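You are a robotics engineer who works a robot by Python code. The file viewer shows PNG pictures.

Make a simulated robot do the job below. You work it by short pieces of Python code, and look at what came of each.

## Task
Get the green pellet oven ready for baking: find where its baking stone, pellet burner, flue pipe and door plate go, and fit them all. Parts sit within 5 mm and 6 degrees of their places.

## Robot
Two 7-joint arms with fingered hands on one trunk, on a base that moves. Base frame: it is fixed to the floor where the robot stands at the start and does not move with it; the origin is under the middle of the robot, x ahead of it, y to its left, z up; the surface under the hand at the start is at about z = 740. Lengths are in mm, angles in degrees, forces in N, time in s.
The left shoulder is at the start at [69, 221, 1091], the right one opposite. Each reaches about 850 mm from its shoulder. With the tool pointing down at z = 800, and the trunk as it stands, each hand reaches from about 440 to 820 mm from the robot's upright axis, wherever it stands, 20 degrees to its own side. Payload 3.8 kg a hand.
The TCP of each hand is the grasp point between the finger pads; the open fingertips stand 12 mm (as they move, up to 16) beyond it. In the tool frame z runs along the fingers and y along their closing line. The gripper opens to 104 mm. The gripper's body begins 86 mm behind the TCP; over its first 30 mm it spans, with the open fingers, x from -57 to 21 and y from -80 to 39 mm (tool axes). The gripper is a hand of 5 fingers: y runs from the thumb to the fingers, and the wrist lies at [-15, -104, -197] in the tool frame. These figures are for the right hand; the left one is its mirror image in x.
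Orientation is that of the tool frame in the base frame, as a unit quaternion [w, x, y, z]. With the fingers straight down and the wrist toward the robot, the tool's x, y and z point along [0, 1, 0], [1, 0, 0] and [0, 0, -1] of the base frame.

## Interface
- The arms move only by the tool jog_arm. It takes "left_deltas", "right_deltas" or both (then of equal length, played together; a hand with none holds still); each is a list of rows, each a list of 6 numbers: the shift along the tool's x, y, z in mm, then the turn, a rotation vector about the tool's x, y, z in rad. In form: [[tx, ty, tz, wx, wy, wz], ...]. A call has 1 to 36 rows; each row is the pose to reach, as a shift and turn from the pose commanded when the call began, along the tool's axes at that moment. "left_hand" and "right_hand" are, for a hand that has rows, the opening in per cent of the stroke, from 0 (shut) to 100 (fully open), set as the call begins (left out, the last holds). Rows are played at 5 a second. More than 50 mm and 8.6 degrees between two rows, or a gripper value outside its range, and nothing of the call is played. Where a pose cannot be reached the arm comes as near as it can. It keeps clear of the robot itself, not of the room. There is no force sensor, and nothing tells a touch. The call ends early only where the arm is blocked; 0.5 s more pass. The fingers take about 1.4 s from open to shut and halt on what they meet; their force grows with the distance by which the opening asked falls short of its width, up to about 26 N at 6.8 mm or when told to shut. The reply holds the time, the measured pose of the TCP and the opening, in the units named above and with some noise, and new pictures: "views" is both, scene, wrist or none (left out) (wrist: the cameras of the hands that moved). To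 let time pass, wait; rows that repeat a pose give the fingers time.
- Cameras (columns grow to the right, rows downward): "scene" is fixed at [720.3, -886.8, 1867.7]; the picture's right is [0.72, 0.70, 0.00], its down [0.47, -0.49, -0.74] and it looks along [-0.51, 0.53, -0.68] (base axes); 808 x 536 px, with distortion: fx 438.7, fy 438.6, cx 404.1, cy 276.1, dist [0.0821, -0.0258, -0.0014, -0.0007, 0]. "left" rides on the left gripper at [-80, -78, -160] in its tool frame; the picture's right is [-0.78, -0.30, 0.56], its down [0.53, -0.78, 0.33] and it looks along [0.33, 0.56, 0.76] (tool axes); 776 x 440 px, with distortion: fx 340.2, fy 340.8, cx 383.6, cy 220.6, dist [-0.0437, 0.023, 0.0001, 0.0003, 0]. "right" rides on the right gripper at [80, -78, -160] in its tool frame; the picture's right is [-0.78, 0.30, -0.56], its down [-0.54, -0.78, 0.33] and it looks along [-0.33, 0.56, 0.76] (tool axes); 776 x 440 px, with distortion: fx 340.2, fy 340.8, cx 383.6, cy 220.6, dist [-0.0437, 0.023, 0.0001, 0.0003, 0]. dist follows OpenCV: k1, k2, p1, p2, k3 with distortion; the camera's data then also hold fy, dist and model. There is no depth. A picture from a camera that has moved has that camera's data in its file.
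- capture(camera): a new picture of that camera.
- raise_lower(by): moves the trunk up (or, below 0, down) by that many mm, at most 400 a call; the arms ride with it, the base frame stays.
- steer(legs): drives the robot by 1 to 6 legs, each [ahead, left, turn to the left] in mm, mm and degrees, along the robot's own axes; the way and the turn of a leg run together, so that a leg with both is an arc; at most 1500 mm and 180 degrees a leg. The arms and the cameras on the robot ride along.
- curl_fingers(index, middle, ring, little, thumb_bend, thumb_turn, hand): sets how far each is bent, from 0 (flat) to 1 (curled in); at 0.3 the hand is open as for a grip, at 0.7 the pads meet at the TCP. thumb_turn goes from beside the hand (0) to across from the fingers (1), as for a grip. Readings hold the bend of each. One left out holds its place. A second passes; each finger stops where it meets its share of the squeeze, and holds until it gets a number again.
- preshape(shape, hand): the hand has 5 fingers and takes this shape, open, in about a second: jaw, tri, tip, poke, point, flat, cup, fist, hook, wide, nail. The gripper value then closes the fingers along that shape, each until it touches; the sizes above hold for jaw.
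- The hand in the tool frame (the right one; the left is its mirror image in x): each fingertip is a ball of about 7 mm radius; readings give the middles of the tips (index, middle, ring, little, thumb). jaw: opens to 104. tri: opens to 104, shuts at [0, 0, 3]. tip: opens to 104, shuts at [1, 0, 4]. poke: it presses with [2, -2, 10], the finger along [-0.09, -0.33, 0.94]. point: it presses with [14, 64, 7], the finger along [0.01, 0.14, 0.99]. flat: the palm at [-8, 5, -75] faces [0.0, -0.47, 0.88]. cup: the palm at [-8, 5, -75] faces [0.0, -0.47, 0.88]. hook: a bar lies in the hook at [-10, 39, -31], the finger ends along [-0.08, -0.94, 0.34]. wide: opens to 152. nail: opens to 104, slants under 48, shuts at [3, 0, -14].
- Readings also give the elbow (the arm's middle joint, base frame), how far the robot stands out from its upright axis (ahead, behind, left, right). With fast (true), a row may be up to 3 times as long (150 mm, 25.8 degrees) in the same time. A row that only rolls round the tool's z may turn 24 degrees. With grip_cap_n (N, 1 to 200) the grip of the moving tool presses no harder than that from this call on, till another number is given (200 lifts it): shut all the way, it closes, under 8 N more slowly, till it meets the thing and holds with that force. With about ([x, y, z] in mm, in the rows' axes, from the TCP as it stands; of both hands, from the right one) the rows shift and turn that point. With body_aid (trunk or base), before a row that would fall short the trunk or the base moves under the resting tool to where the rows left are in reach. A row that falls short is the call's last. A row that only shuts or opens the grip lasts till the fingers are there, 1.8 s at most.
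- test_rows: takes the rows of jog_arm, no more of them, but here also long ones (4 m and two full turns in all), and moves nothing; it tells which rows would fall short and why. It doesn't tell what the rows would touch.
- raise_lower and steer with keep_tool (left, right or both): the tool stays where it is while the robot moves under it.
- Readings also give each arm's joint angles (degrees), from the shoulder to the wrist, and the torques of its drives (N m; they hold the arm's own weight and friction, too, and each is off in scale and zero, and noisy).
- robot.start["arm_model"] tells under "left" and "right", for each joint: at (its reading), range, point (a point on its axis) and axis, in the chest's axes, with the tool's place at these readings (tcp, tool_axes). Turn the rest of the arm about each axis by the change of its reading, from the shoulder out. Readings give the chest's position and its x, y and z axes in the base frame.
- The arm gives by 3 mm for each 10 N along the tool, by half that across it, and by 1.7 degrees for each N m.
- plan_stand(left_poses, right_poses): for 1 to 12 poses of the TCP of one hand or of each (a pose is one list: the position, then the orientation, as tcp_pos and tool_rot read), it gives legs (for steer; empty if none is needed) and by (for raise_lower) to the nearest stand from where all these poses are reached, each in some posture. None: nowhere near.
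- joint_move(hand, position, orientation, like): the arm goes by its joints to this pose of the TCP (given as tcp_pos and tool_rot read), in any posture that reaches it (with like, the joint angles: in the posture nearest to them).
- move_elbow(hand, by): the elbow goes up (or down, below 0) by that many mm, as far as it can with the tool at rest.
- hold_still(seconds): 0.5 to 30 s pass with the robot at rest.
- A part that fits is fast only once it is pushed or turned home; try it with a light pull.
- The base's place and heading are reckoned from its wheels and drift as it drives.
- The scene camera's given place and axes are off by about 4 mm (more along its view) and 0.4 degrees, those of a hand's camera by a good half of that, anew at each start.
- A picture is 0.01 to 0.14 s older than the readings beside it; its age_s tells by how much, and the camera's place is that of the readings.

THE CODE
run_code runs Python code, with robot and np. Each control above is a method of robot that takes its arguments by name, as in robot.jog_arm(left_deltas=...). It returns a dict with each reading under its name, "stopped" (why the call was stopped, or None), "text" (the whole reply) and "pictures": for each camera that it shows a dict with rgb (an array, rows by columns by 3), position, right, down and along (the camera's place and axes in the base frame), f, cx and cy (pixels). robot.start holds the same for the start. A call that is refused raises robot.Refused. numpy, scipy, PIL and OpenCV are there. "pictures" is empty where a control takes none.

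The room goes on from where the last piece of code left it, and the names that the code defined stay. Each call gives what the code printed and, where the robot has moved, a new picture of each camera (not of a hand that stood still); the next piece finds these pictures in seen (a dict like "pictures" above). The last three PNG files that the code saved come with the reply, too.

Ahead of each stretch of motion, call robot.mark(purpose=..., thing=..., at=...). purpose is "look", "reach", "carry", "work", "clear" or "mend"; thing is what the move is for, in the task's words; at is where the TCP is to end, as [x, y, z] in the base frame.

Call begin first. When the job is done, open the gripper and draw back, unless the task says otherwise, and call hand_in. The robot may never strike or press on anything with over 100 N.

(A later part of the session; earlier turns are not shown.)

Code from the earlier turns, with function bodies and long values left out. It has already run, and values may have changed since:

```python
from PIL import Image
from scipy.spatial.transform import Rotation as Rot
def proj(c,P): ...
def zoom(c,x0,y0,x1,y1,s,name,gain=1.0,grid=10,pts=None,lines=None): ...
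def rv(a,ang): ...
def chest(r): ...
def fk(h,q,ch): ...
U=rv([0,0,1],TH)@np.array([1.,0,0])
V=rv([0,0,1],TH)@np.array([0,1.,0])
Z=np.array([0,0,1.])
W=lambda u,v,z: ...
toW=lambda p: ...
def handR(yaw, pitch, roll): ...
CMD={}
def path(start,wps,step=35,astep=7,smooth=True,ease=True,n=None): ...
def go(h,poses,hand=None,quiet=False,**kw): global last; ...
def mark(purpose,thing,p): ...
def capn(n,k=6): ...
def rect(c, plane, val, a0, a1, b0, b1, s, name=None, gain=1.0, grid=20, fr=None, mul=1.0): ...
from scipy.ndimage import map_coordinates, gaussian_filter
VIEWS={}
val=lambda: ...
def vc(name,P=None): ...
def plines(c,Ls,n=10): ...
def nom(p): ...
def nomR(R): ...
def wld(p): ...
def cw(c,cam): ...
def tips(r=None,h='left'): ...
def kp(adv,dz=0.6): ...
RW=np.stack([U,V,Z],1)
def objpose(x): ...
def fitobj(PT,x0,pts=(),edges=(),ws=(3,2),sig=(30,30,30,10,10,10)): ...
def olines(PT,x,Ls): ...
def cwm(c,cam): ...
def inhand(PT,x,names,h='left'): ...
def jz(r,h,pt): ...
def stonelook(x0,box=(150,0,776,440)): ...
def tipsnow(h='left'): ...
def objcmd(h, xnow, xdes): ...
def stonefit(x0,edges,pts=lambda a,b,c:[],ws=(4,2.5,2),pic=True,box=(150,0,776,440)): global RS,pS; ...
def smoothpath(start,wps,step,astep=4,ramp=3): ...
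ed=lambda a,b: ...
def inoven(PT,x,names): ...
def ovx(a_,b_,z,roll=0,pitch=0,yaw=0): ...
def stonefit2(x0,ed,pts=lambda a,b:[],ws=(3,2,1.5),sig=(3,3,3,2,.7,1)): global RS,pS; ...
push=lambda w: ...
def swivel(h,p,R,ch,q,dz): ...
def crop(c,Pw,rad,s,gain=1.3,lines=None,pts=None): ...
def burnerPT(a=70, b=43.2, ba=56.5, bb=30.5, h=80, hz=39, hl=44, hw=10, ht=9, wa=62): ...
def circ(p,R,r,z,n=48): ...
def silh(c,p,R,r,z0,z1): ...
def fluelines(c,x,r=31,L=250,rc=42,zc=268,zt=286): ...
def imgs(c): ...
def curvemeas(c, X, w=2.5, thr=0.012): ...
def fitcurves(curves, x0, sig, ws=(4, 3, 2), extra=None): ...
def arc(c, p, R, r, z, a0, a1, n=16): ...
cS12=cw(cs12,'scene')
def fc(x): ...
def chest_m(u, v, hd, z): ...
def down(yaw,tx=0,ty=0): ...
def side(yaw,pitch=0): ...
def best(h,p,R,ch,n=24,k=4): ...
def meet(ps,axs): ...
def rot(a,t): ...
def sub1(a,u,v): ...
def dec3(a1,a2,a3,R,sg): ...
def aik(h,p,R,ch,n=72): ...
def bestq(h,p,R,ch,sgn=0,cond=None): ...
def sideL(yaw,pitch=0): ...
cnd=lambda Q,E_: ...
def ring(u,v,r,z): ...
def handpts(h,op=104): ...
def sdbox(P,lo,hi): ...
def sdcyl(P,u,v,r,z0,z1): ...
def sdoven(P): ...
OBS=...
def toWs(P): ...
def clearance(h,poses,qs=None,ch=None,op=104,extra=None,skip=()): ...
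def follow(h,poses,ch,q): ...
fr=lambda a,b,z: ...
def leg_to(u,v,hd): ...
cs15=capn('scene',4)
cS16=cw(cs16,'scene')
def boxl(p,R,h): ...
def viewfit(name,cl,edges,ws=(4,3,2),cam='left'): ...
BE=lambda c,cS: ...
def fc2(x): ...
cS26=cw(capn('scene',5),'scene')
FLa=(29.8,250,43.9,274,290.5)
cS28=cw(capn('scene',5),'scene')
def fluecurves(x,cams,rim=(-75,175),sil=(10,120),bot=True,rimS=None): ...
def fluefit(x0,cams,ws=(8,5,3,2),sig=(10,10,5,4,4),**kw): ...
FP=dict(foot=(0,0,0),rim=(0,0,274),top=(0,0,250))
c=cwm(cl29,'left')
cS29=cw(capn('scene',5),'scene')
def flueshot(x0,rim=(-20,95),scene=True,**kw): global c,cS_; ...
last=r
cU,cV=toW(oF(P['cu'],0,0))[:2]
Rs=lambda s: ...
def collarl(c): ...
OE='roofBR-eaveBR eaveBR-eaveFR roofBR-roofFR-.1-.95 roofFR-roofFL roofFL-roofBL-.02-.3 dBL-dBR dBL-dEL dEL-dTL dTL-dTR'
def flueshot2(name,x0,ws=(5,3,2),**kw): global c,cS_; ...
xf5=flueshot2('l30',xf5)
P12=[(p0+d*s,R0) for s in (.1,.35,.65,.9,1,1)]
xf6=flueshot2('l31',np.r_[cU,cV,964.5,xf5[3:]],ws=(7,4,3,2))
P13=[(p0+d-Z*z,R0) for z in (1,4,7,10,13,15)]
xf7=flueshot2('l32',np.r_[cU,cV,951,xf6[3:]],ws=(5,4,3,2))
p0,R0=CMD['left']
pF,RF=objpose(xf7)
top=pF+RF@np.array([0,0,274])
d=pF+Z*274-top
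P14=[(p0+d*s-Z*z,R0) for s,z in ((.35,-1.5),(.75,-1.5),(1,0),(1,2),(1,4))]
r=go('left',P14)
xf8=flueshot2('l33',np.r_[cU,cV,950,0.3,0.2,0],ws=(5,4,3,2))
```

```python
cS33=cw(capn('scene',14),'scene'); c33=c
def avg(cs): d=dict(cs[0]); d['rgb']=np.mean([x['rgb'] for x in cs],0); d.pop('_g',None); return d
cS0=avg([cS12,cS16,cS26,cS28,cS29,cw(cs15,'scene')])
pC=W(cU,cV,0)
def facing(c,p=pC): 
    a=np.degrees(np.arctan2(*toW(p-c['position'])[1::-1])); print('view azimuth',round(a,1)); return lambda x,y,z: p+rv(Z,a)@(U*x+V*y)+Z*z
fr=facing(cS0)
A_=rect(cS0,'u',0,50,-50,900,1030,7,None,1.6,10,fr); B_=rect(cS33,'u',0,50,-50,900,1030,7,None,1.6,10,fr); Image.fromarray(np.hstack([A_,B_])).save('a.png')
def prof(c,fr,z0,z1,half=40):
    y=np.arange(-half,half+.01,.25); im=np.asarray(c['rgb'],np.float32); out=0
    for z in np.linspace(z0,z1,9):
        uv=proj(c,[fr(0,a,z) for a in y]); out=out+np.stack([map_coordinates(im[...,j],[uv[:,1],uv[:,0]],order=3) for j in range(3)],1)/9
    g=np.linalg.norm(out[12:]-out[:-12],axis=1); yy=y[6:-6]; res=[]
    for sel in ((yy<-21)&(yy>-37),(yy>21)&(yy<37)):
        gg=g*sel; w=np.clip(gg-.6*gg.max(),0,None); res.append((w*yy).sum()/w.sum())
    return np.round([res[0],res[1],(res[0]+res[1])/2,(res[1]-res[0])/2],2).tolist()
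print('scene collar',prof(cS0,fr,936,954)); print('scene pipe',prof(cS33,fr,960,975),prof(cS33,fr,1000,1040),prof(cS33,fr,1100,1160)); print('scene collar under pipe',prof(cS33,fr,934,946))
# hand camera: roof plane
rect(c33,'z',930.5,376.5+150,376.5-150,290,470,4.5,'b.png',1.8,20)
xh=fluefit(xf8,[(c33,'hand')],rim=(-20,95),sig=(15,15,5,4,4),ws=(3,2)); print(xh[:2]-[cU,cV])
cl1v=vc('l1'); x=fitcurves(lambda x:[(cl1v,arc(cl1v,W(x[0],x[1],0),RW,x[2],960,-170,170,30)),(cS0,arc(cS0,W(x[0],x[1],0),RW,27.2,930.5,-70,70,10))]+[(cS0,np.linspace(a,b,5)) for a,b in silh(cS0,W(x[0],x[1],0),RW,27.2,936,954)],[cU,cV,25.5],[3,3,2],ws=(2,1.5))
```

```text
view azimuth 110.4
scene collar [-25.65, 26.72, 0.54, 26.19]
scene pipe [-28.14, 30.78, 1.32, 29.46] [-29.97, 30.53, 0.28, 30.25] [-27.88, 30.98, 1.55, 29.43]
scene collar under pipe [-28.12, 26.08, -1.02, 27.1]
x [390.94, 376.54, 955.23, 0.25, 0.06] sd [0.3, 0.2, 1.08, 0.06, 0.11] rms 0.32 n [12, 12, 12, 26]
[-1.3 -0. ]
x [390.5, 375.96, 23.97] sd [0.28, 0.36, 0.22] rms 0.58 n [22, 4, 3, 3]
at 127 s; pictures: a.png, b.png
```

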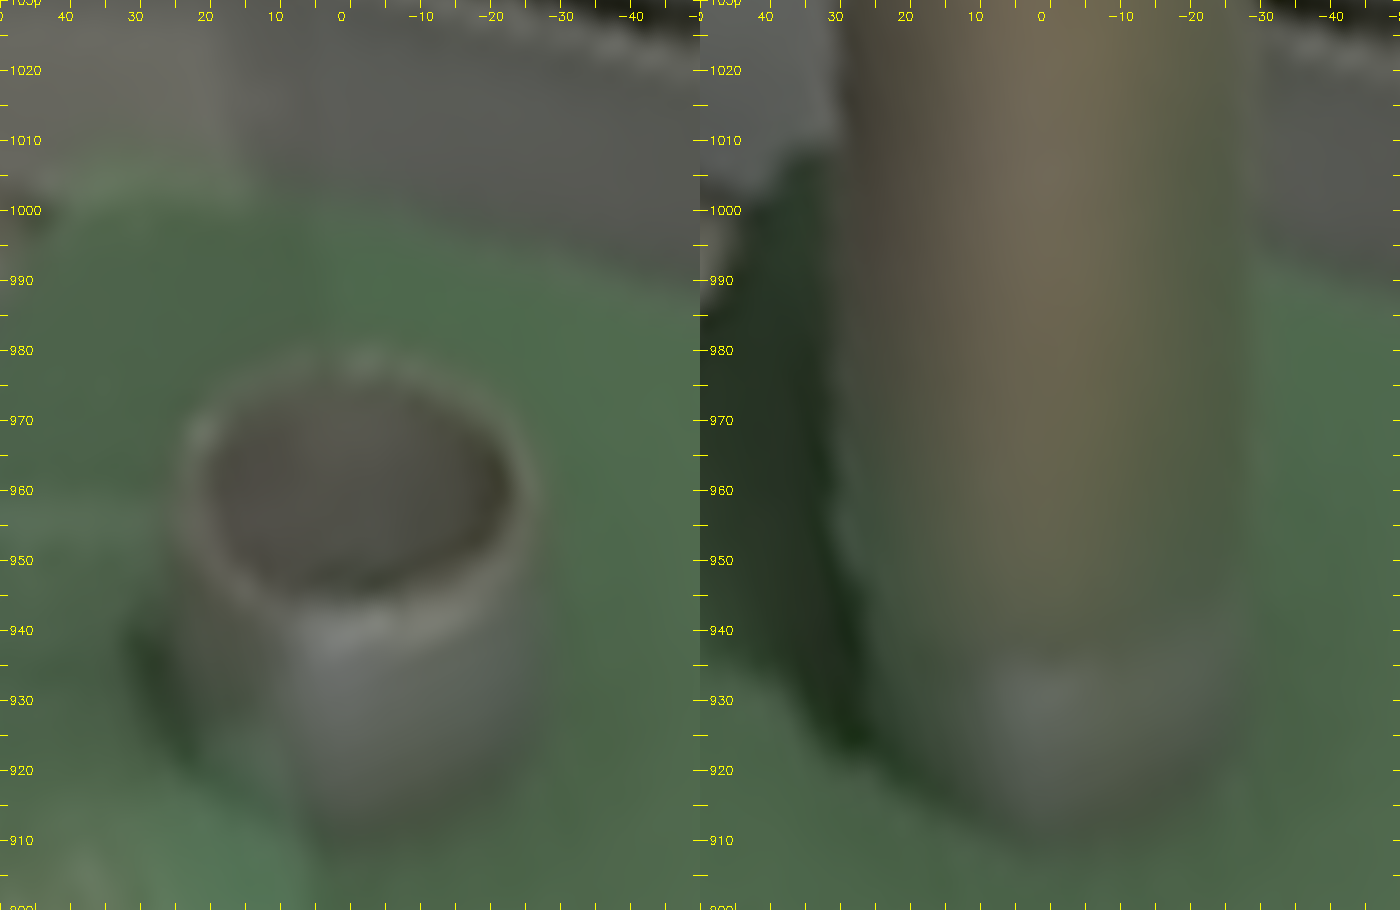

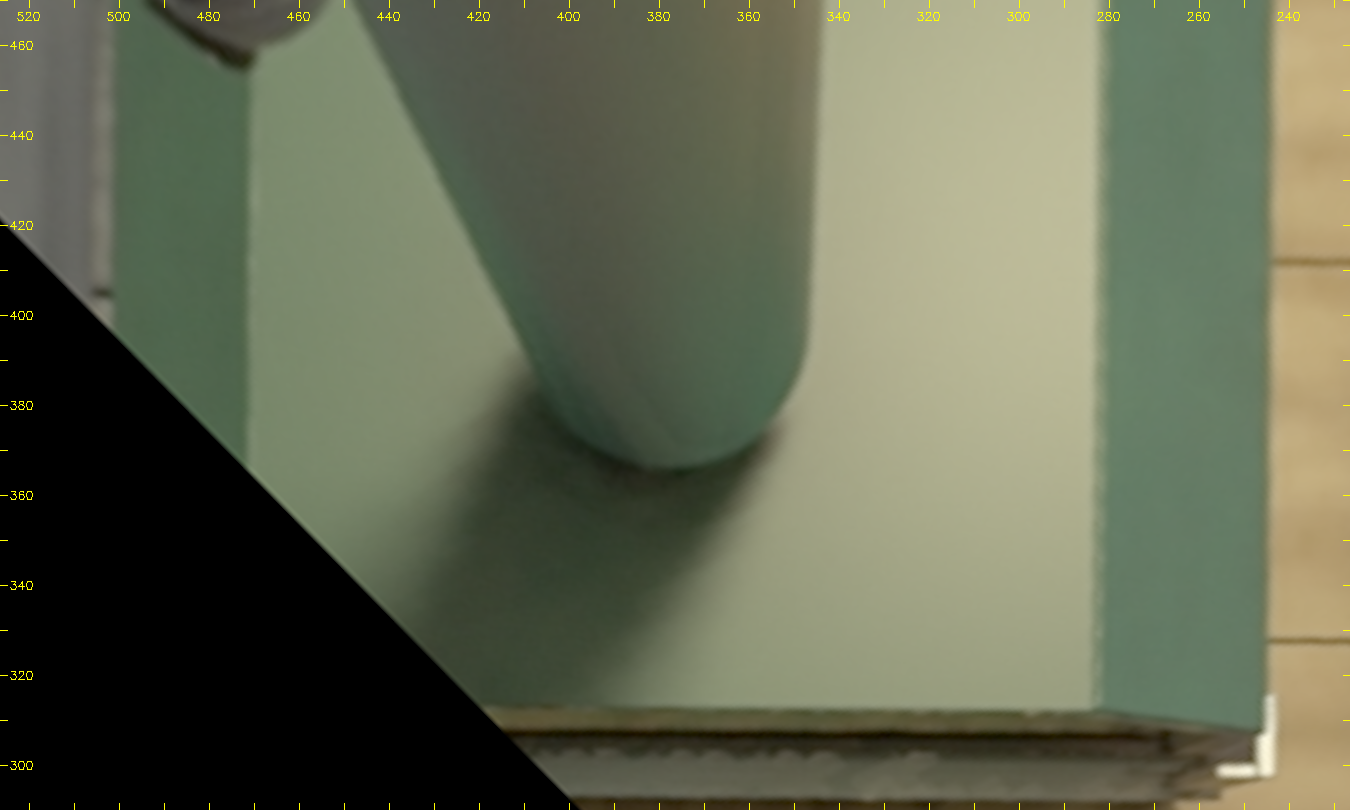

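```python
cl31=VIEWS['l31']['c']; c31=viewfit('l31',cl31,OE,ws=(7,5,3,2)); c31['mask']=None
x31=fluefit(xf6,[(c31,'hand')],rim=(-20,95),sig=(15,15,5,4,4),ws=(5,3,2)); print(x31[:2]-[cU,cV])
keep=CMD['left']; CMD['left']=P12[-1]; tgt=objcmd('left',x31,np.array([cU+.4,cV,958.5,0,0,0])); CMD['left']=keep
print(toW(keep[0]),toW(tgt[0]),np.degrees(toW(Rot.from_matrix(tgt[1]@keep[1].T).as_rotvec())))
```

```text
{'l31_t0': 0.13, 'l31_t1': 0.01, 'l31_t2': 1.02, 'l31_r0': -0.18, 'l31_r1': 0.02, 'l31_r2': 0.09}
x [393.91, 378.7, 963.58, 1.7, 0.81] sd [0.31, 0.22, 1.08, 0.06, 0.1] rms 0.38 n [12, 12, 11, 26]
[1.7 2.1]
[ 392.7  373.1 1216.5] [ 392.   373.2 1230.7] [-1.7 -0.8  0. ]
at 127 s; pictures: none, as the robot has not moved
```

```python
keep=CMD['left']; CMD['left']=P12[-1]; tgt=objcmd('left',x31,np.array([cU+1.4,cV+.9,957.5,0,0,0])); CMD['left']=keep
P15=path(CMD['left'],[tgt],n=4)+[tgt]
mark('mend','flue pipe',tgt[0])
r=go('left',P15); tips(r)
xf9=flueshot2('l34',np.r_[cU,cV,958,0,0,0],ws=(5,4,3,2)); fr=facing(cS_)
print('scene pipe',prof(cS_,fr,962,977),prof(cS_,fr,1000,1040),'collar',prof(cS_,fr,934,946))
zoom(c,440,260,600,400,8,'a.png',1.8,lines=plines(c,fluelines(c,xf9,*FLa)+collarl(c)[2:],3)); rect(cS_,'u',0,50,-50,900,1030,7,'b.png',1.6,10,fr)
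```

```text
left t 128.3 stopped None tcpW [ 392.5  373.8 1228.7] err [-0.5 -0.3 -1. ] angerr [ 0.2 -0.2 -0. ] open 89.9
   q [104.5, 103.2, -70.3, 94.5, 112.0, -84.5, -25.4] tq [4.95, -1.95, 7.93, 0.55, 0.5, 0.93, 0.09] elbow [  14.5  417.3 1248.3] out [538.0, 381.0, 637.0, 514.0]
open 89.9 [[-5.9, 47.2, 6.2], [10.8, 47.6, 4.8], [27.0, 50.5, 0.0], [42.8, 50.5, -15.0], [0.0, -47.4, 4.0]] [0.36, 0.39, 0.37, 0.38, 0.36, 0.98]
[[ 430.1  345.  1227.1]
 [ 438.7  359.4 1227.8]
 [ 449.1  372.3 1232.2]
 [ 456.2  387.2 1246.5]
 [ 351.3  397.4 1220.4]]
{'l34_t0': 0.25, 'l34_t1': 0.4, 'l34_t2': -0.0, 'l34_r0': -0.23, 'l34_r1': -0.03, 'l34_r2': -0.03}
x [390.44, 378.02, 958.84, 0.01, 0.41] sd [0.24, 0.18, 0.73, 0.05, 0.09] rms 0.45 n [12, 12, 14, 26, 12, 12, 7]
foot off [-1.8  1.5]
rim [ 7.  -2.2 -3.4]
foot [ 18.9 -29.2 269. ]
view azimuth 110.4
scene pipe [-28.87, 30.18, 0.66, 29.52] [-30.64, 29.38, -0.63, 30.01] collar [-27.05, 25.91, -0.57, 26.48]
at 128 s; pictures: scene, left, a.png, b.png
```

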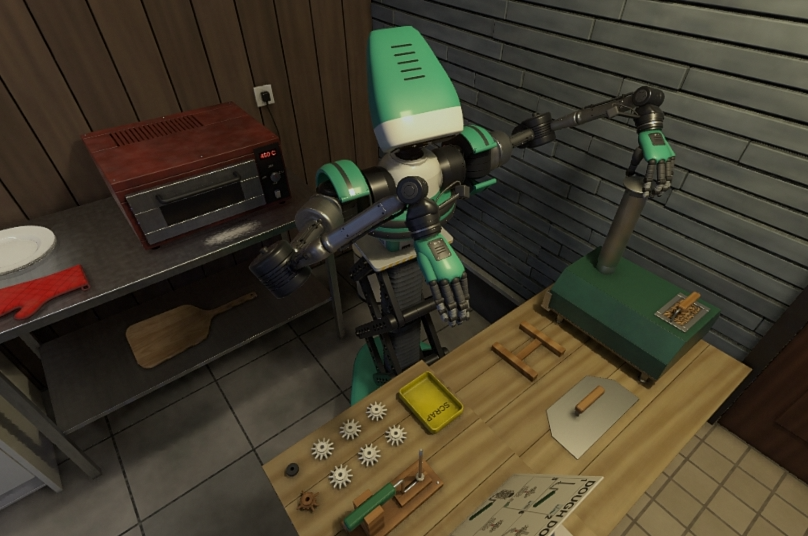

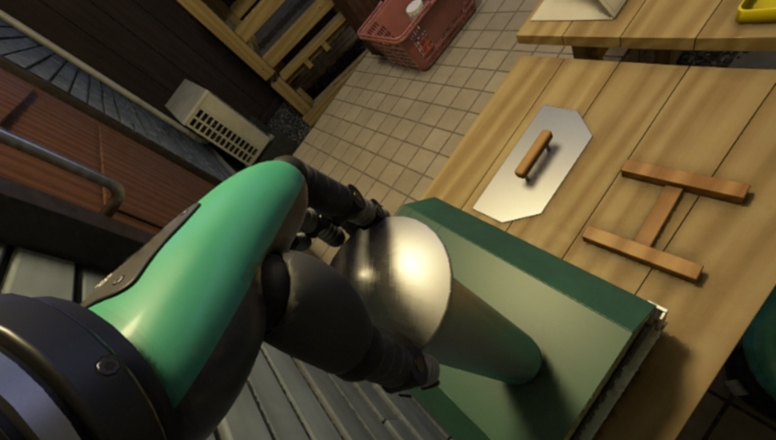

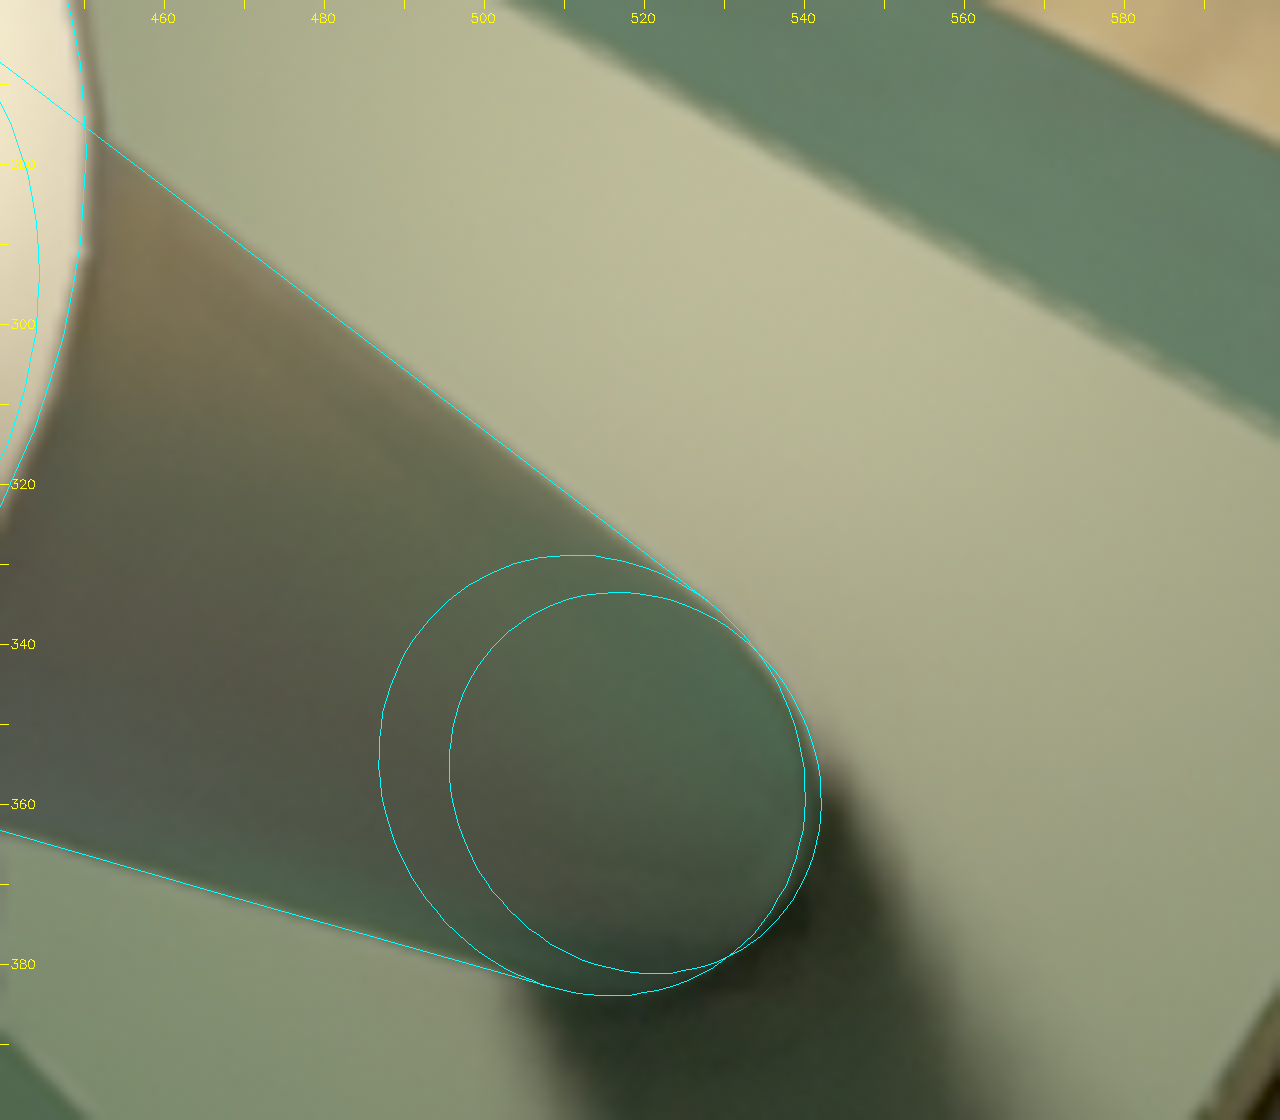

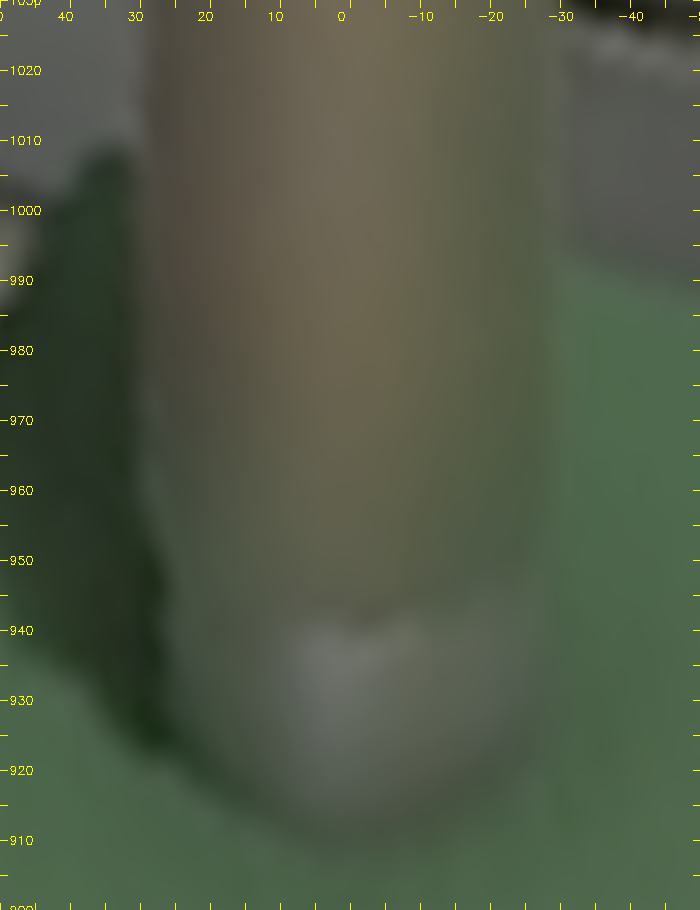

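```python
p0,R0=CMD['left']; d=U*2.1-V*1.5
r=go('left',[(p0+d*s-Z*z,R0) for s,z in ((.3,0),(.7,0),(1,.5),(1,1))]); 
xf9=flueshot2('l35',np.r_[cU,cV,958,0,0,0],ws=(5,4,3,2)); fr=facing(cS_)
print('scene pipe',prof(cS_,fr,962,977),prof(cS_,fr,1000,1040),'collar',prof(cS_,fr,934,946))
rect(cS_,'u',0,50,-50,900,1030,7,'b.png',1.6,10,fr)
```

```text
left t 129.7 stopped None tcpW [ 392.4  372.9 1227.9] err [-2.7  0.2 -0.8] angerr [ 0.2  0.1 -0.1] open 90.0
   q [104.3, 103.1, -70.3, 94.6, 111.9, -84.3, -25.2] tq [5.67, -2.66, 8.18, 0.99, 0.52, 0.96, 0.09] elbow [  20.2  418.1 1245.7] out [537.0, 381.0, 636.0, 514.0]
{'l35_t0': 0.79, 'l35_t1': 0.03, 'l35_t2': -0.16, 'l35_r0': -0.19, 'l35_r1': 0.13, 'l35_r2': -0.13}
x [390.46, 378.71, 958.08, 0.01, 0.74] sd [0.24, 0.18, 0.71, 0.05, 0.08] rms 0.38 n [11, 12, 14, 26, 12, 11, 7]
foot off [-1.8  2.1]
rim [ 6.2 -2.2 -3.1]
foot [ 17.1 -30.4 269.2]
view azimuth 110.4
scene pipe [-28.91, 30.25, 0.67, 29.58] [-31.06, 28.73, -1.16, 29.9] collar [-28.16, 25.89, -1.14, 27.02]
at 130 s; pictures: scene, b.png
```

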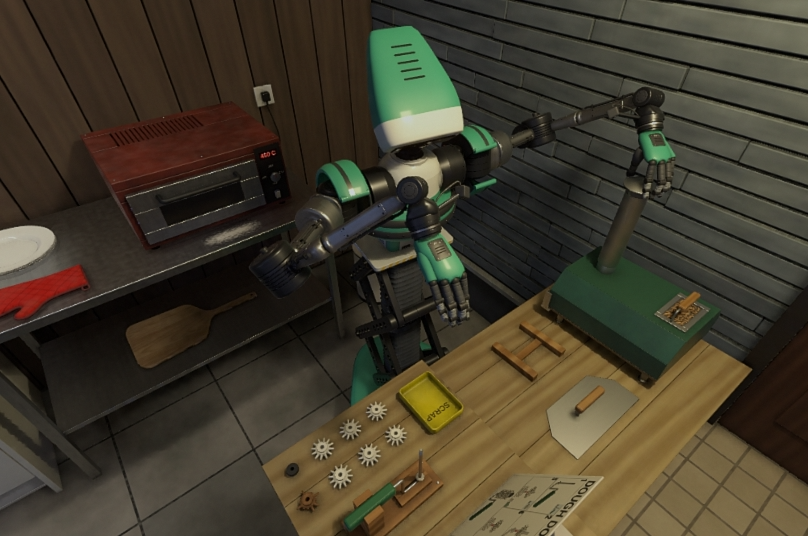

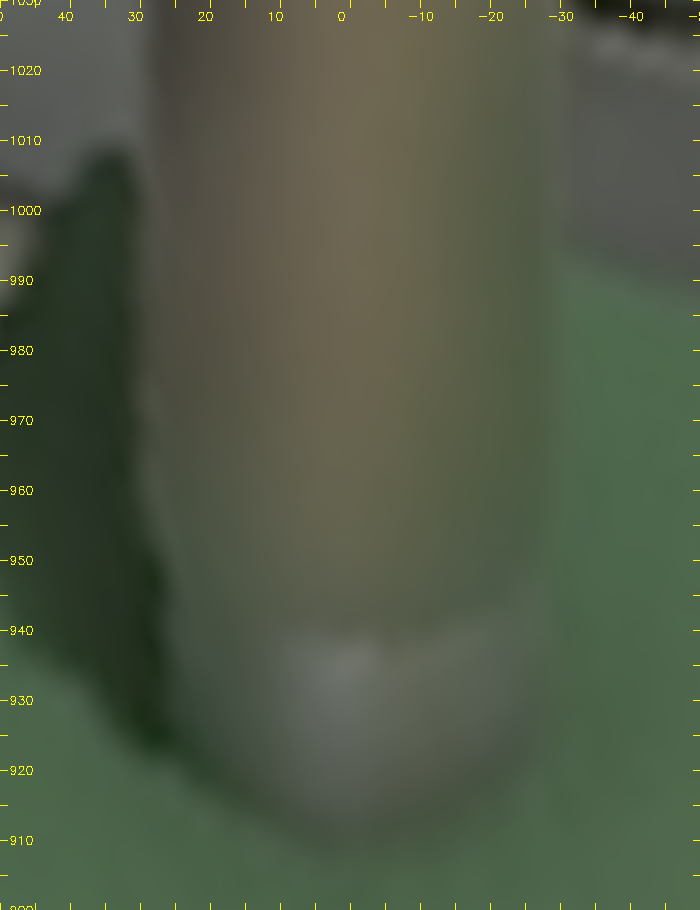

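```python
rimT=np.array([6.7,-2,-3.6]); footT=np.array([19,-27.5,269.]); Rbase=CMD['left'][1]
def hand_for(T,F):
    a=Rbase@(footT-rimT); a/=np.linalg.norm(a); b=nom(F)-nom(T); b/=np.linalg.norm(b); k=np.cross(a,b)
    R=Rot.from_rotvec(k/np.linalg.norm(k)*np.arcsin(np.linalg.norm(k))).as_matrix()@Rbase; return nom(T)-R@rimT+U*1.2+V*.3,R
e=W(-.65,.76,0); C0=W(cU,cV,0)
def st(off,lean,z,bias):
    F=C0+e*off+Z*z; T=F+274*(e*np.sin(np.radians(lean))+Z*np.cos(np.radians(lean))); return hand_for(T,F-e*bias)
P16=[st(*a) for a in [(2.5,.6,957,0),(2.5,1.8,956.5,1),(2.5,3,956,3),(2,3.5,955.5,7),(1,3.5,955,12),(0,3.3,953,12),(0,2.5,951,10),(0,1.4,949,7),(0,.5,947,4),(0,0,945,2)]]
print(toW(CMD['left'][0]))
for p,R in P16: print(toW(p),np.degrees(toW(Rot.from_matrix(R@Rbase.T).as_rotvec())))
mark('work','flue pipe',P16[-1][0]-Z*15)
r=go('left',P16); tips(r)
xf10=flueshot2('l36',np.r_[cU,cV,950,0,0,0],ws=(7,5,4,3,2)); fr=facing(cS_)
zoom(c,440,260,600,400,6,'a.png',1.8,lines=plines(c,fluelines(c,xf10,*FLa)+collarl(c)[2:],3)); rect(cS_,'u',0,50,-50,900,1030,7,'b.png',1.6,10,fr)
```

```text
[ 395.1  372.6 1228.7]
[ 389.   373.5 1227.9] [-0.5 -0.5  0. ]
[ 385.4  377.8 1227.4] [-1.6 -1.4  0. ]
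[ 381.7  382.1 1226.8] [-2.8 -2.5  0. ]
[ 380.5  383.5 1226.3] [-3.8 -3.4  0. ]
[ 381.2  382.7 1225.9] [-4.6 -4.   0. ]
[ 382.4  381.2 1223.9] [-4.5 -3.9  0. ]
[ 384.9  378.4 1222. ] [-3.6 -3.1  0. ]
[ 388.3  374.4 1220.1] [-2.2 -2.   0. ]
[ 391.   371.2 1218. ] [-1.1 -1.   0. ]
[ 392.5  369.4 1215.9] [-0.4 -0.4  0. ]
left t 132.7 stopped None tcpW [ 391.2  369.1 1215.8] err [-1.4 -0.3 -0.1] angerr [-0.1 -0.4 -0.1] open 91.0
   q [103.4, 105.5, -71.8, 97.1, 113.3, -81.3, -26.0] tq [4.25, -1.39, 8.01, 0.12, 0.28, 0.53, 0.09] elbow [   3.4  418.2 1245.1] out [538.0, 381.0, 634.0, 514.0]
open 91.0 [[-6.3, 46.0, 5.7], [10.8, 47.6, 4.8], [27.0, 50.5, 0.0], [42.8, 50.5, -15.0], [0.7, -48.8, 4.4]] [0.36, 0.39, 0.37, 0.38, 0.36, 0.99]
[[ 427.5  340.5 1215.3]
 [ 437.4  354.6 1215.6]
 [ 447.7  367.6 1219.9]
 [ 454.7  382.6 1234.1]
 [ 349.3  393.9 1206.2]]
{'l36_t0': 0.44, 'l36_t1': -0.04, 'l36_t2': -0.09, 'l36_r0': -0.13, 'l36_r1': 0.02, 'l36_r2': -0.1}
x [392.09, 377.67, 943.87, 0.62, -0.02] sd [0.25, 0.18, 0.81, 0.05, 0.09] rms 0.41 n [11, 12, 12, 26, 12, 12, 4]
foot off [-0.1  1.1]
rim [ 7.1 -1.3 -2. ]
foot [ 23.  -31.3 269.9]
view azimuth 110.4
at 133 s; pictures: scene, left, a.png, b.png
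```

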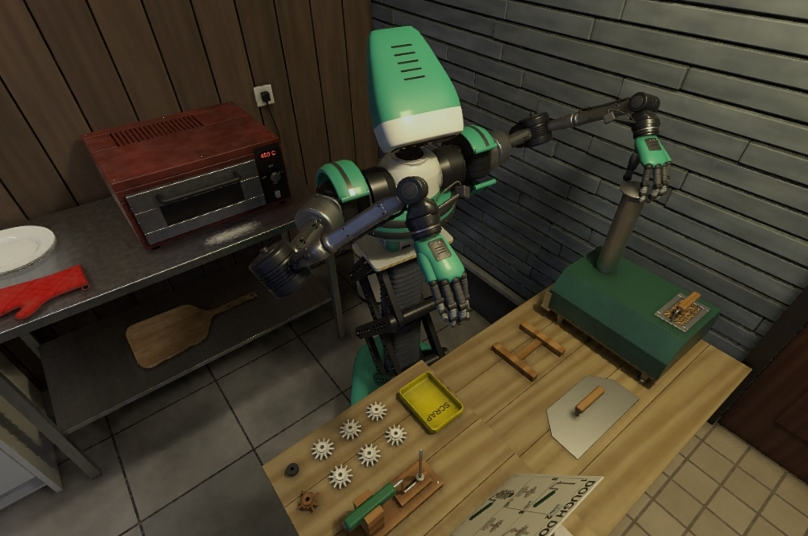

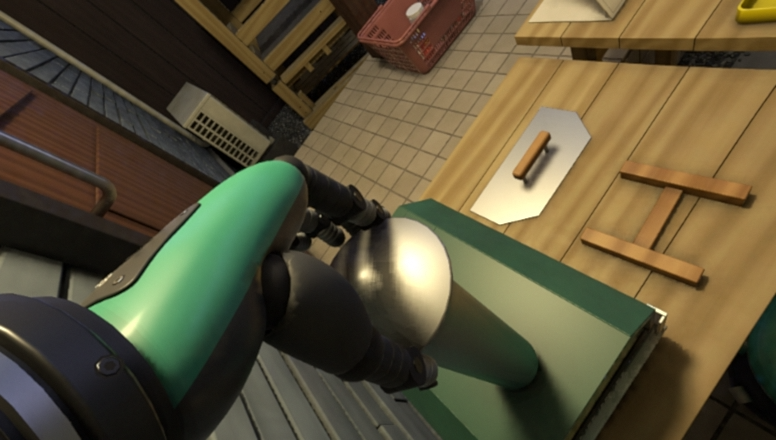

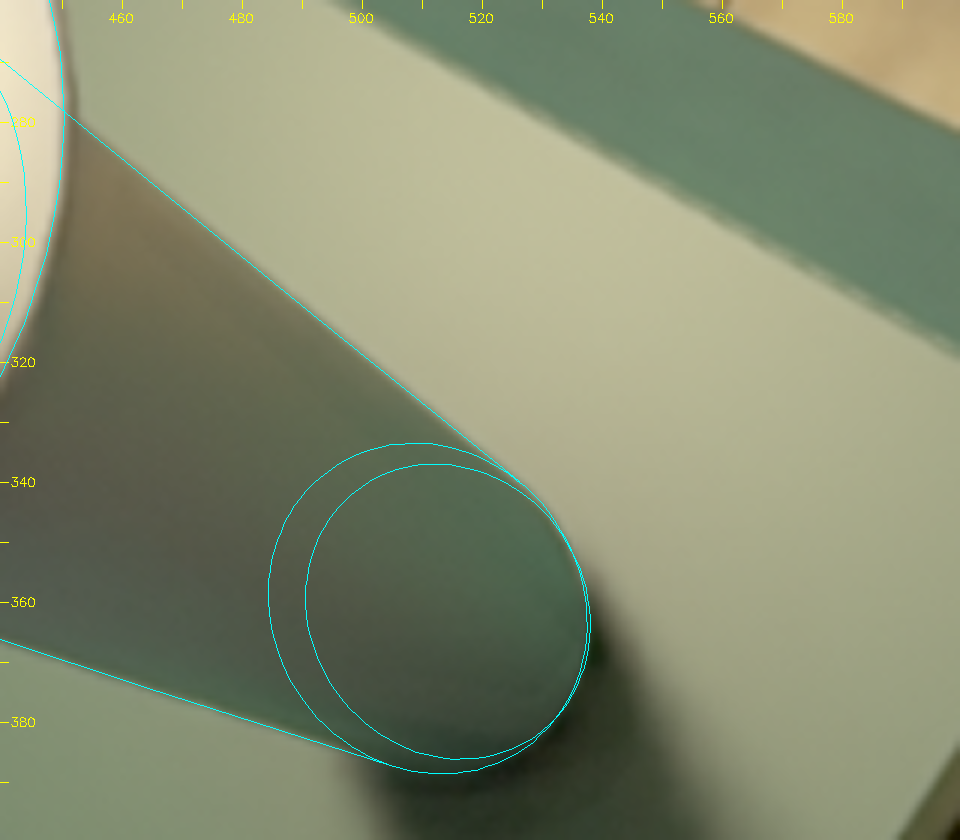

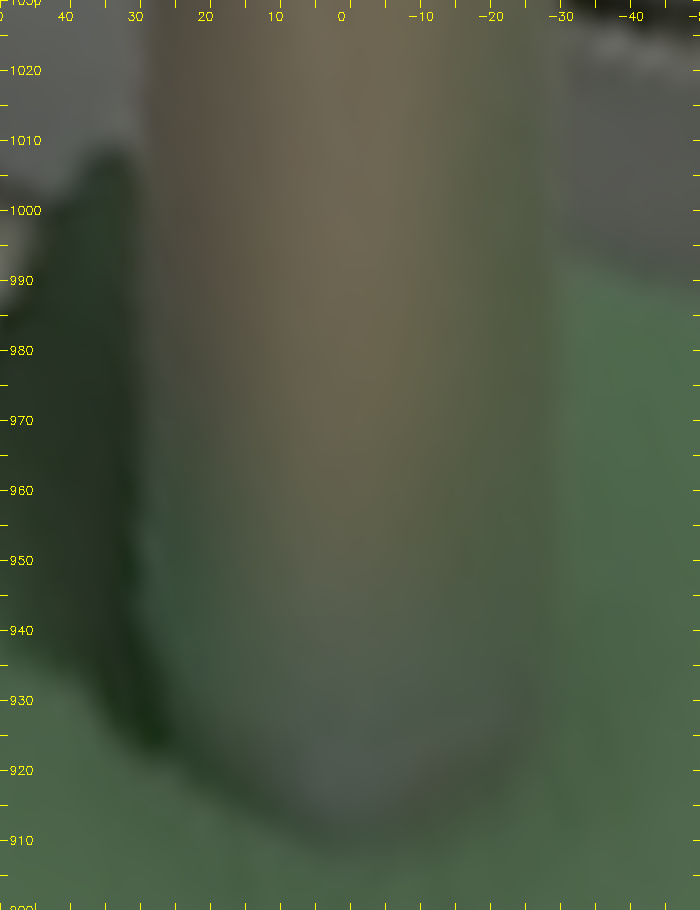

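```python
p0,R0=CMD['left']; d=V*2.5+U*.5
r=go('left',[(p0+d*s-Z*z,R0) for s,z in ((.5,3),(1,8),(1,12.5),(1,16),(1,18))]); tips(r)
xf11=flueshot2('l37',np.r_[cU,cV,932,0,0,0],ws=(5,4,3,2)); fr=facing(cS_)
zoom(c,440,260,600,400,6,'a.png',1.8,lines=plines(c,fluelines(c,xf11,*FLa)+collarl(c)[2:],3)); rect(cS_,'u',0,50,-50,900,1030,7,'b.png',1.6,10,fr)
```

```text
left t 133.8 stopped None tcpW [ 391.4  371.9 1200.7] err [-1.6 -0.1  2.8] angerr [-0.  -0.6  0. ] open 91.0
   q [102.5, 107.1, -73.9, 97.9, 114.0, -78.5, -27.8] tq [2.37, -1.07, 6.08, 0.88, 0.11, 0.1, -0.01] elbow [  -3.1  414.6 1243.8] out [537.0, 381.0, 638.0, 515.0]
open 91.0 [[-6.3, 46.0, 5.7], [10.8, 47.6, 4.8], [27.0, 50.5, 0.0], [42.8, 50.5, -15.0], [0.7, -48.8, 4.4]] [0.36, 0.39, 0.37, 0.38, 0.36, 0.99]
[[ 427.8  343.4 1200.3]
 [ 437.7  357.5 1200.6]
 [ 448.   370.5 1205. ]
 [ 454.8  385.5 1219.2]
 [ 349.5  396.5 1191. ]]
{'l37_t0': 0.96, 'l37_t1': 0.14, 'l37_t2': -0.52, 'l37_r0': -0.22, 'l37_r1': 0.2, 'l37_r2': -0.1}
x [392.76, 377.4, 929.75, -0.17, -0.22] sd [0.25, 0.18, 0.7, 0.05, 0.09] rms 0.42 n [11, 12, 14, 26, 12, 12, 8]
foot off [0.5 0.8]
rim [ 6.1 -3.1 -3.6]
foot [ 18.7 -32.5 268.5]
view azimuth 110.4
at 134 s; pictures: scene, left, a.png, b.png
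```

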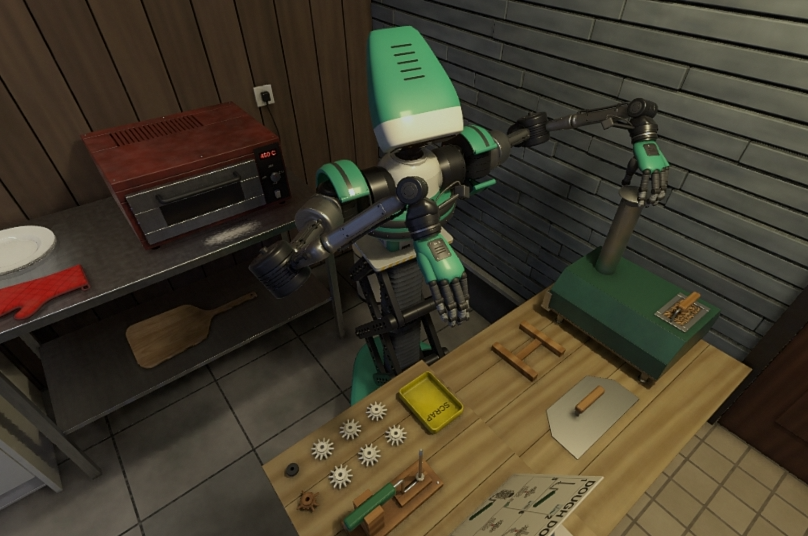

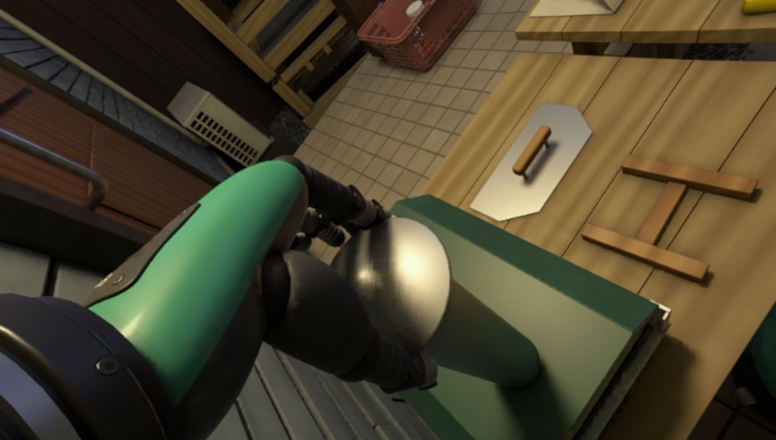

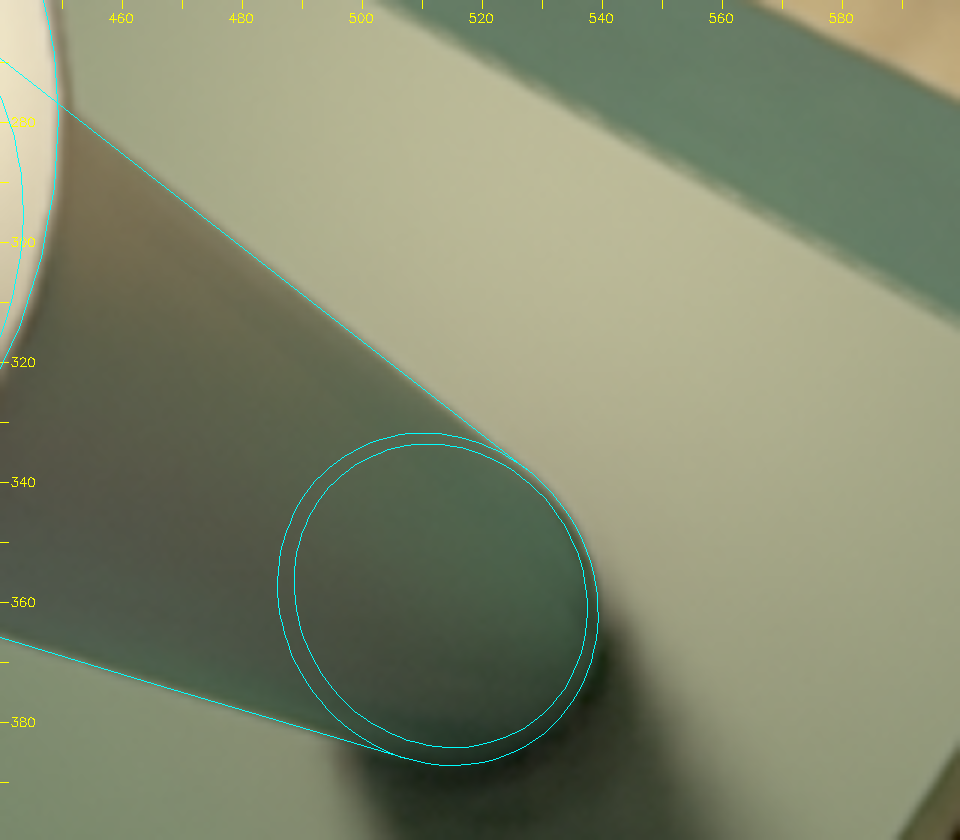

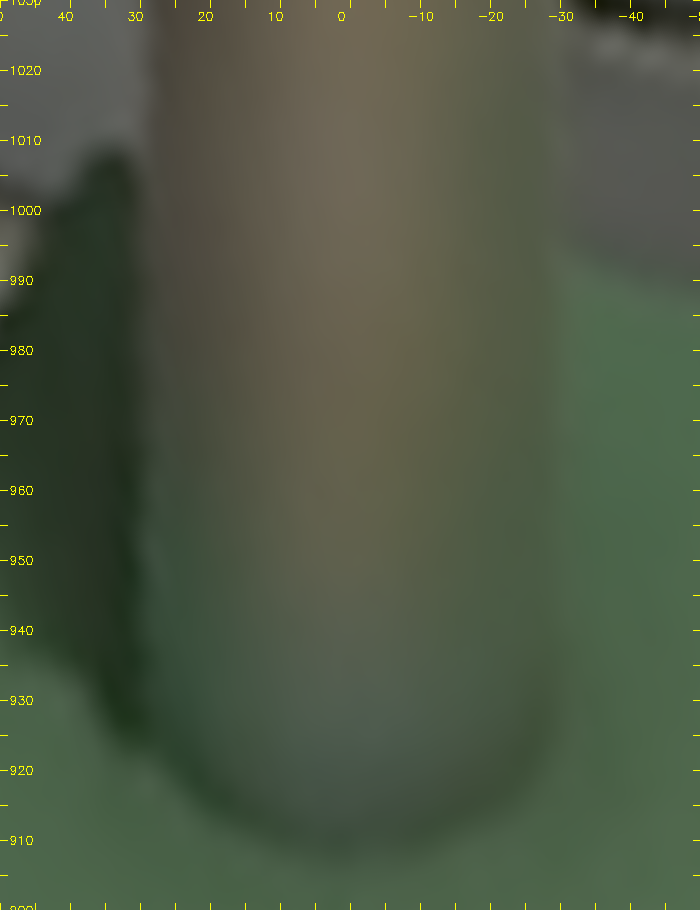

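```python
OBS['flue']=lambda P:np.minimum(sdcyl(P,cU,cV,30,930,1200),sdcyl(P,cU,cV,44,1203,1221)); OBS.pop('collar',None)
def doorR(pu): return handR(-.5,-pu,180)
print(toW(doorR(10)[:,2]),toW(doorR(10)[:,1]))
cnd2=lambda Q,E_:(E_[:,1]<500)&(E_[:,0]>-420)
for (u,v,hd) in [(-40,-90,-8),(-40,-90,15),(-120,-90,0),(-180,-90,-8),(-180,-90,5),(-180,-30,0),(-180,-150,0),(-120,-90,20),(-180,-90,20),(-180,0,10)]:
    for z in (1247,1130):
        ch=chest_m(u,v,hd,z); s='%s z%d'%((u,v,hd),z)
        for sg in (-1,1):
            o=[bestq('left',W(267,377,zz),doorR(pu),ch,sg,cnd2) for zz,pu in ((865,8),(940,14))]
            s+=' | '+' '.join('%3.0f'%a[0] for a in o)+(' '+str(np.round(o[0][1]).astype(int).tolist()).replace(' ','')+str(np.round(o[0][2]).astype(int).tolist()).replace(' ','') if o[0][1] is not None else '')
        print(s)
```

```text
[ 1.  -0.   0.2] [ 0.2 -0.  -1. ]
(-40, -90, -8) z1247 |  30  21 [12,100,-97,114,-75,-61,-16][49,416,1266] |  19  17 [-44,-4,48,114,-90,40,-72][-183,157,1031]
(-40, -90, -8) z1130 |  11   5 [52,134,-119,133,-97,-41,-7][-53,364,1252] |  11   5 [-38,-12,66,133,-93,58,-57][-160,117,918]
(-40, -90, 15) z1247 |  34  25 [-25,85,-28,110,-78,-25,-32][-144,411,1197] |  34  25 [-28,14,25,110,-109,40,-58][-211,178,990]
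(-40, -90, 15) z1130 |  11   5 [103,121,-131,133,17,-4,-134][-233,358,1097] |  11   5 [110,124,-135,133,-129,7,9][-242,347,1078]
(-120, -90, 0) z1247 |  36  26 [28,93,-88,108,-69,-37,-26][-88,424,1231] |  35  26 [-31,14,32,108,-110,33,-50][-231,216,999]
(-120, -90, 0) z1130 |  14   8 [105,132,-130,130,22,-6,-138][-237,363,1089] |  14   8 [93,126,-124,130,135,8,115][-215,381,1126]
(-180, -90, -8) z1247 |  39  30 [22,94,-84,105,-65,-39,-22][-78,415,1237] |  36  30 [-29,13,37,105,-113,32,-46][-238,227,994]
(-180, -90, -8) z1130 |  18  12 [90,127,-121,126,-47,-11,-57][-208,389,1135] |  18  12 [90,127,-121,126,133,11,123][-208,389,1135]
(-180, -90, 5) z1247 |  45  35 [-20,65,-13,99,-32,-9,-86][-221,392,1115] |  44  35 [-19,29,15,99,-120,26,-32][-255,276,1002]
(-180, -90, 5) z1130 |  22  15 [94,105,-120,122,-20,-14,-82][-218,418,1114] |  22  15 [57,103,-88,122,141,18,124][-191,423,1149]
(-180, -30, 0) z1247 |  35  25 [-30,67,-10,109,-39,-21,-77][-197,458,1129] |  33  25 [35,84,-87,109,131,35,133][-121,478,1193]
(-180, -30, 0) z1130 |  12   5 [104,113,-132,132,-15,-23,-92][-214,468,1096] |  12   5 [67,107,-101,132,148,28,116][-170,479,1150]
(-180, -150, 0) z1247 |  50  42 [44,88,-97,92,-81,-27,-10][-131,362,1212] |  47  42 [-18,24,31,92,-105,36,-52][-226,204,993]
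(-180, -150, 0) z1130 |  30  24 [84,113,-112,114,-78,-7,-20][-208,351,1136] |  30  24 [-21,26,44,114,-111,47,-33][-233,216,894]
(-120, -90, 20) z1247 |  45  36 [4,63,-35,99,3,-6,-126][-234,371,1096] |  45  36 [-10,32,0,99,-118,28,-36][-251,263,998]
(-120, -90, 20) z1130 |  21  15 [4,92,-30,123,-21,-15,-80][-216,422,1116] |  21  15 [-22,101,-8,123,141,19,125][-189,426,1151]
(-180, -90, 20) z1247 |  54  45 [29,59,-59,90,-6,-8,-111][-232,381,1099] |  42  41 [4,35,-12,90,-122,25,-26][-258,290,1003]
(-180, -90, 20) z1130 |  30  24 [19,74,-33,114,29,-19,-139][-256,411,1031] |  30  24 [2,40,2,114,-131,41,-9][-265,313,897]
(-180, 0, 10) z1247 |  37  28 [-9,51,-21,107,-4,-20,-129][-246,435,1050] |  24  24 [-12,1,15,107,-140,40,-41][-242,226,955]
(-180, 0, 10) z1130 |  13   6 [-34,121,-4,131,-31,-45,-42][-80,497,1209] |  13   6 [-34,121,-4,131,149,45,138][-80,497,1209]
at 134 s; pictures: none, as the robot has not moved
```

```python
chF=chest(last); P=val()
# door frame: origin middle of the wide edge on the outer face, x toward the wide edge, z out toward the handle
def doorPT(w=144.45,r=94.7,h1=78.8,h=136.3,hx=-74.3,hz=40):
    D={}
    for s,n in ((-1,'R'),(1,'L')):
        D['B'+n]=(0,s*w,0);D['E'+n]=(-h1,s*w,0);D['T'+n]=(-h,s*r,0);D['h'+n]=(hx,s*55,hz)
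    D['c']=(hx,0,hz);D['B']=(0,0,0);D['T']=(-h,0,0); return D
DP=doorPT(); xd=np.array([P['du'],P['dv'],743,0,0,P['dy']]); DL=['BL BR ER TR TL EL BL']
pD,RD=objpose(xd); hcW=pD+RD@np.array(DP['c'])
TILT=8; Rd=down(P['dy'],0,TILT); print('z',toW(Rd[:,2]),'y',toW(Rd[:,1]))
pd=hcW-Rd@np.array([3,-1,3.3]); print('pick',toW(pd),bestq('left',pd,Rd,chF,-1,cnd))
Xd=np.array([pD+RD@np.array(DP[k]) for k in 'BL BR ER TR TL EL BL'.split()]); Xd=np.vstack([np.linspace(a,b,n,endpoint=False) for a,b,n in zip(Xd[:-1],Xd[1:],(8,2,2,5,2,2))])
dload=np.c_[(Xd-pd)@Rd,np.full(len(Xd),2)]
def body(ch): return lambda Pw:sdbox((np.outer(Pw[:,0],U)+np.outer(Pw[:,1],V)+np.outer(Pw[:,2],Z)-ch[0])@ch[1],(-200,-200,-700),(150,200,450))
def cost_q(Q,ch):
    H=np.vstack([handpts('left',20),dload]); pen=[]; mins={}
    for q in Q:
        p,R,pts,_=fk('left',q,ch); X=toWs(np.vstack([p+H[:,:3]@R.T,np.linspace(pts[3],pts[5],5)])); rr=np.r_[H[:,3],62,45,38,35,40]
        d={k:(f(X)-rr).min() for k,f in list(OBS.items())+[('body',body(ch))] if k not in('door','burner','bench','card')}; pen.append(list(d.values()))
    return np.array(pen),list(d)
qa=bestq('left',pd+Z*70-U*25,Rd,chF,-1,cnd)[1]
m_,qb,e_=bestq('left',W(235,365,950),doorR(TILT),chF,-1,lambda Q,E_:(E_[:,1]<500)&(Q[:,4]<0)&(Q[:,4]>-130)); print(qa,qb,m_,e_)
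Q=np.linspace(qa,qb,11); pen,nm=cost_q(Q,chF); print(nm)
for q,pe in zip(Q,pen): p,R,pts,_=fk('left',q,chF); print(q,toW(p),np.round(toW(R[:,2])*100),np.round(toW(R[:,1])*100),np.round(pe))
```

```text
z [-0.1  0.  -1. ] y [ 1.  -0.  -0.1]
pick [612.7  36.7 786.1] (np.float64(51.416586519069796), array([ 66.7,  28.4, -88.2,  53.8,  54.5, -45.7,  47.4]), array([ 274.2,  203. , 1125.6]))
[ 72.1  39.1 -88.1  74.3  53.1 -55.5  54.2] [  61.1  132.6 -131.5  130.3  -98.   -35.1  -14.9] 13.673367667636285 [-114.1  374.  1323.7]
['table', 'wall', 'oven', 'flue', 'rest', 'body']
[ 72.1  39.1 -88.1  74.3  53.1 -55.5  54.2] [587.7  36.7 856.2] [-14.   0. -99.] [ 99.  -1. -14.] [ 72. 294.  44.  78.  76. 158.]
[ 71.   48.4 -92.5  79.9  38.  -53.5  47.3] [590.2 145.7 843. ] [  0.  31. -95.] [ 99. -14.  -4.] [ 17. 253. -68.  71.  56. 177.]
[ 69.9  57.8 -96.8  85.5  22.9 -51.4  40.4] [578.6 241.8 843.6] [ 14.  57. -81.] [ 95. -30.  -5.] [-16. 216. -93.  70.  76. 197.]
[  68.8   67.1 -101.1   91.1    7.8  -49.4   33.5] [554.9 320.2 853.5] [ 27.  75. -60.] [ 89. -44. -15.] [-30. 175. -87.  58. 113. 217.]
[  67.7   76.5 -105.5   96.7   -7.3  -47.3   26.6] [521.5 378.8 867.9] [ 41.  83. -37.] [ 79. -53. -30.] [-33. 139. -98.  20. 145. 235.]
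[  66.6   85.8 -109.8  102.3  -22.4  -45.3   19.7] [480.6 417.2 883.4] [ 56.  81. -17.] [ 67. -56. -49.] [-22. 101. -90. -14. 200. 245.]
[  65.5   95.2 -114.2  107.9  -37.5  -43.2   12.7] [434.  436.6 898.1] [69. 72. -0.] [ 54. -52. -66.] [ -1.  62. -85. -20. 233. 239.]
[  64.4  104.5 -118.5  113.5  -52.6  -41.2    5.8] [383.8 438.8 911.3] [81. 57. 10.] [ 40. -43. -81.] [ 28.  45. -80.  -0. 236. 234.]
[  63.3  113.9 -122.9  119.1  -67.8  -39.2   -1.1] [332.2 425.8 923.8] [91. 39. 15.] [ 28. -31. -91.] [ 62.  41. -74. -30. 203. 230.]
[  62.2  123.2 -127.2  124.7  -82.9  -37.1   -8. ] [281.6 400.3 936.4] [97. 19. 16.] [ 19. -16. -97.] [ 98.  61. -34.  32. 164. 216.]
[  61.1  132.6 -131.5  130.3  -98.   -35.1  -14.9] [235. 365. 950.] [99. -1. 14.] [ 14.  -0. -99.] [136. 101.  30.  82. 133. 189.]
at 134 s; pictures: none, as the robot has not moved
```

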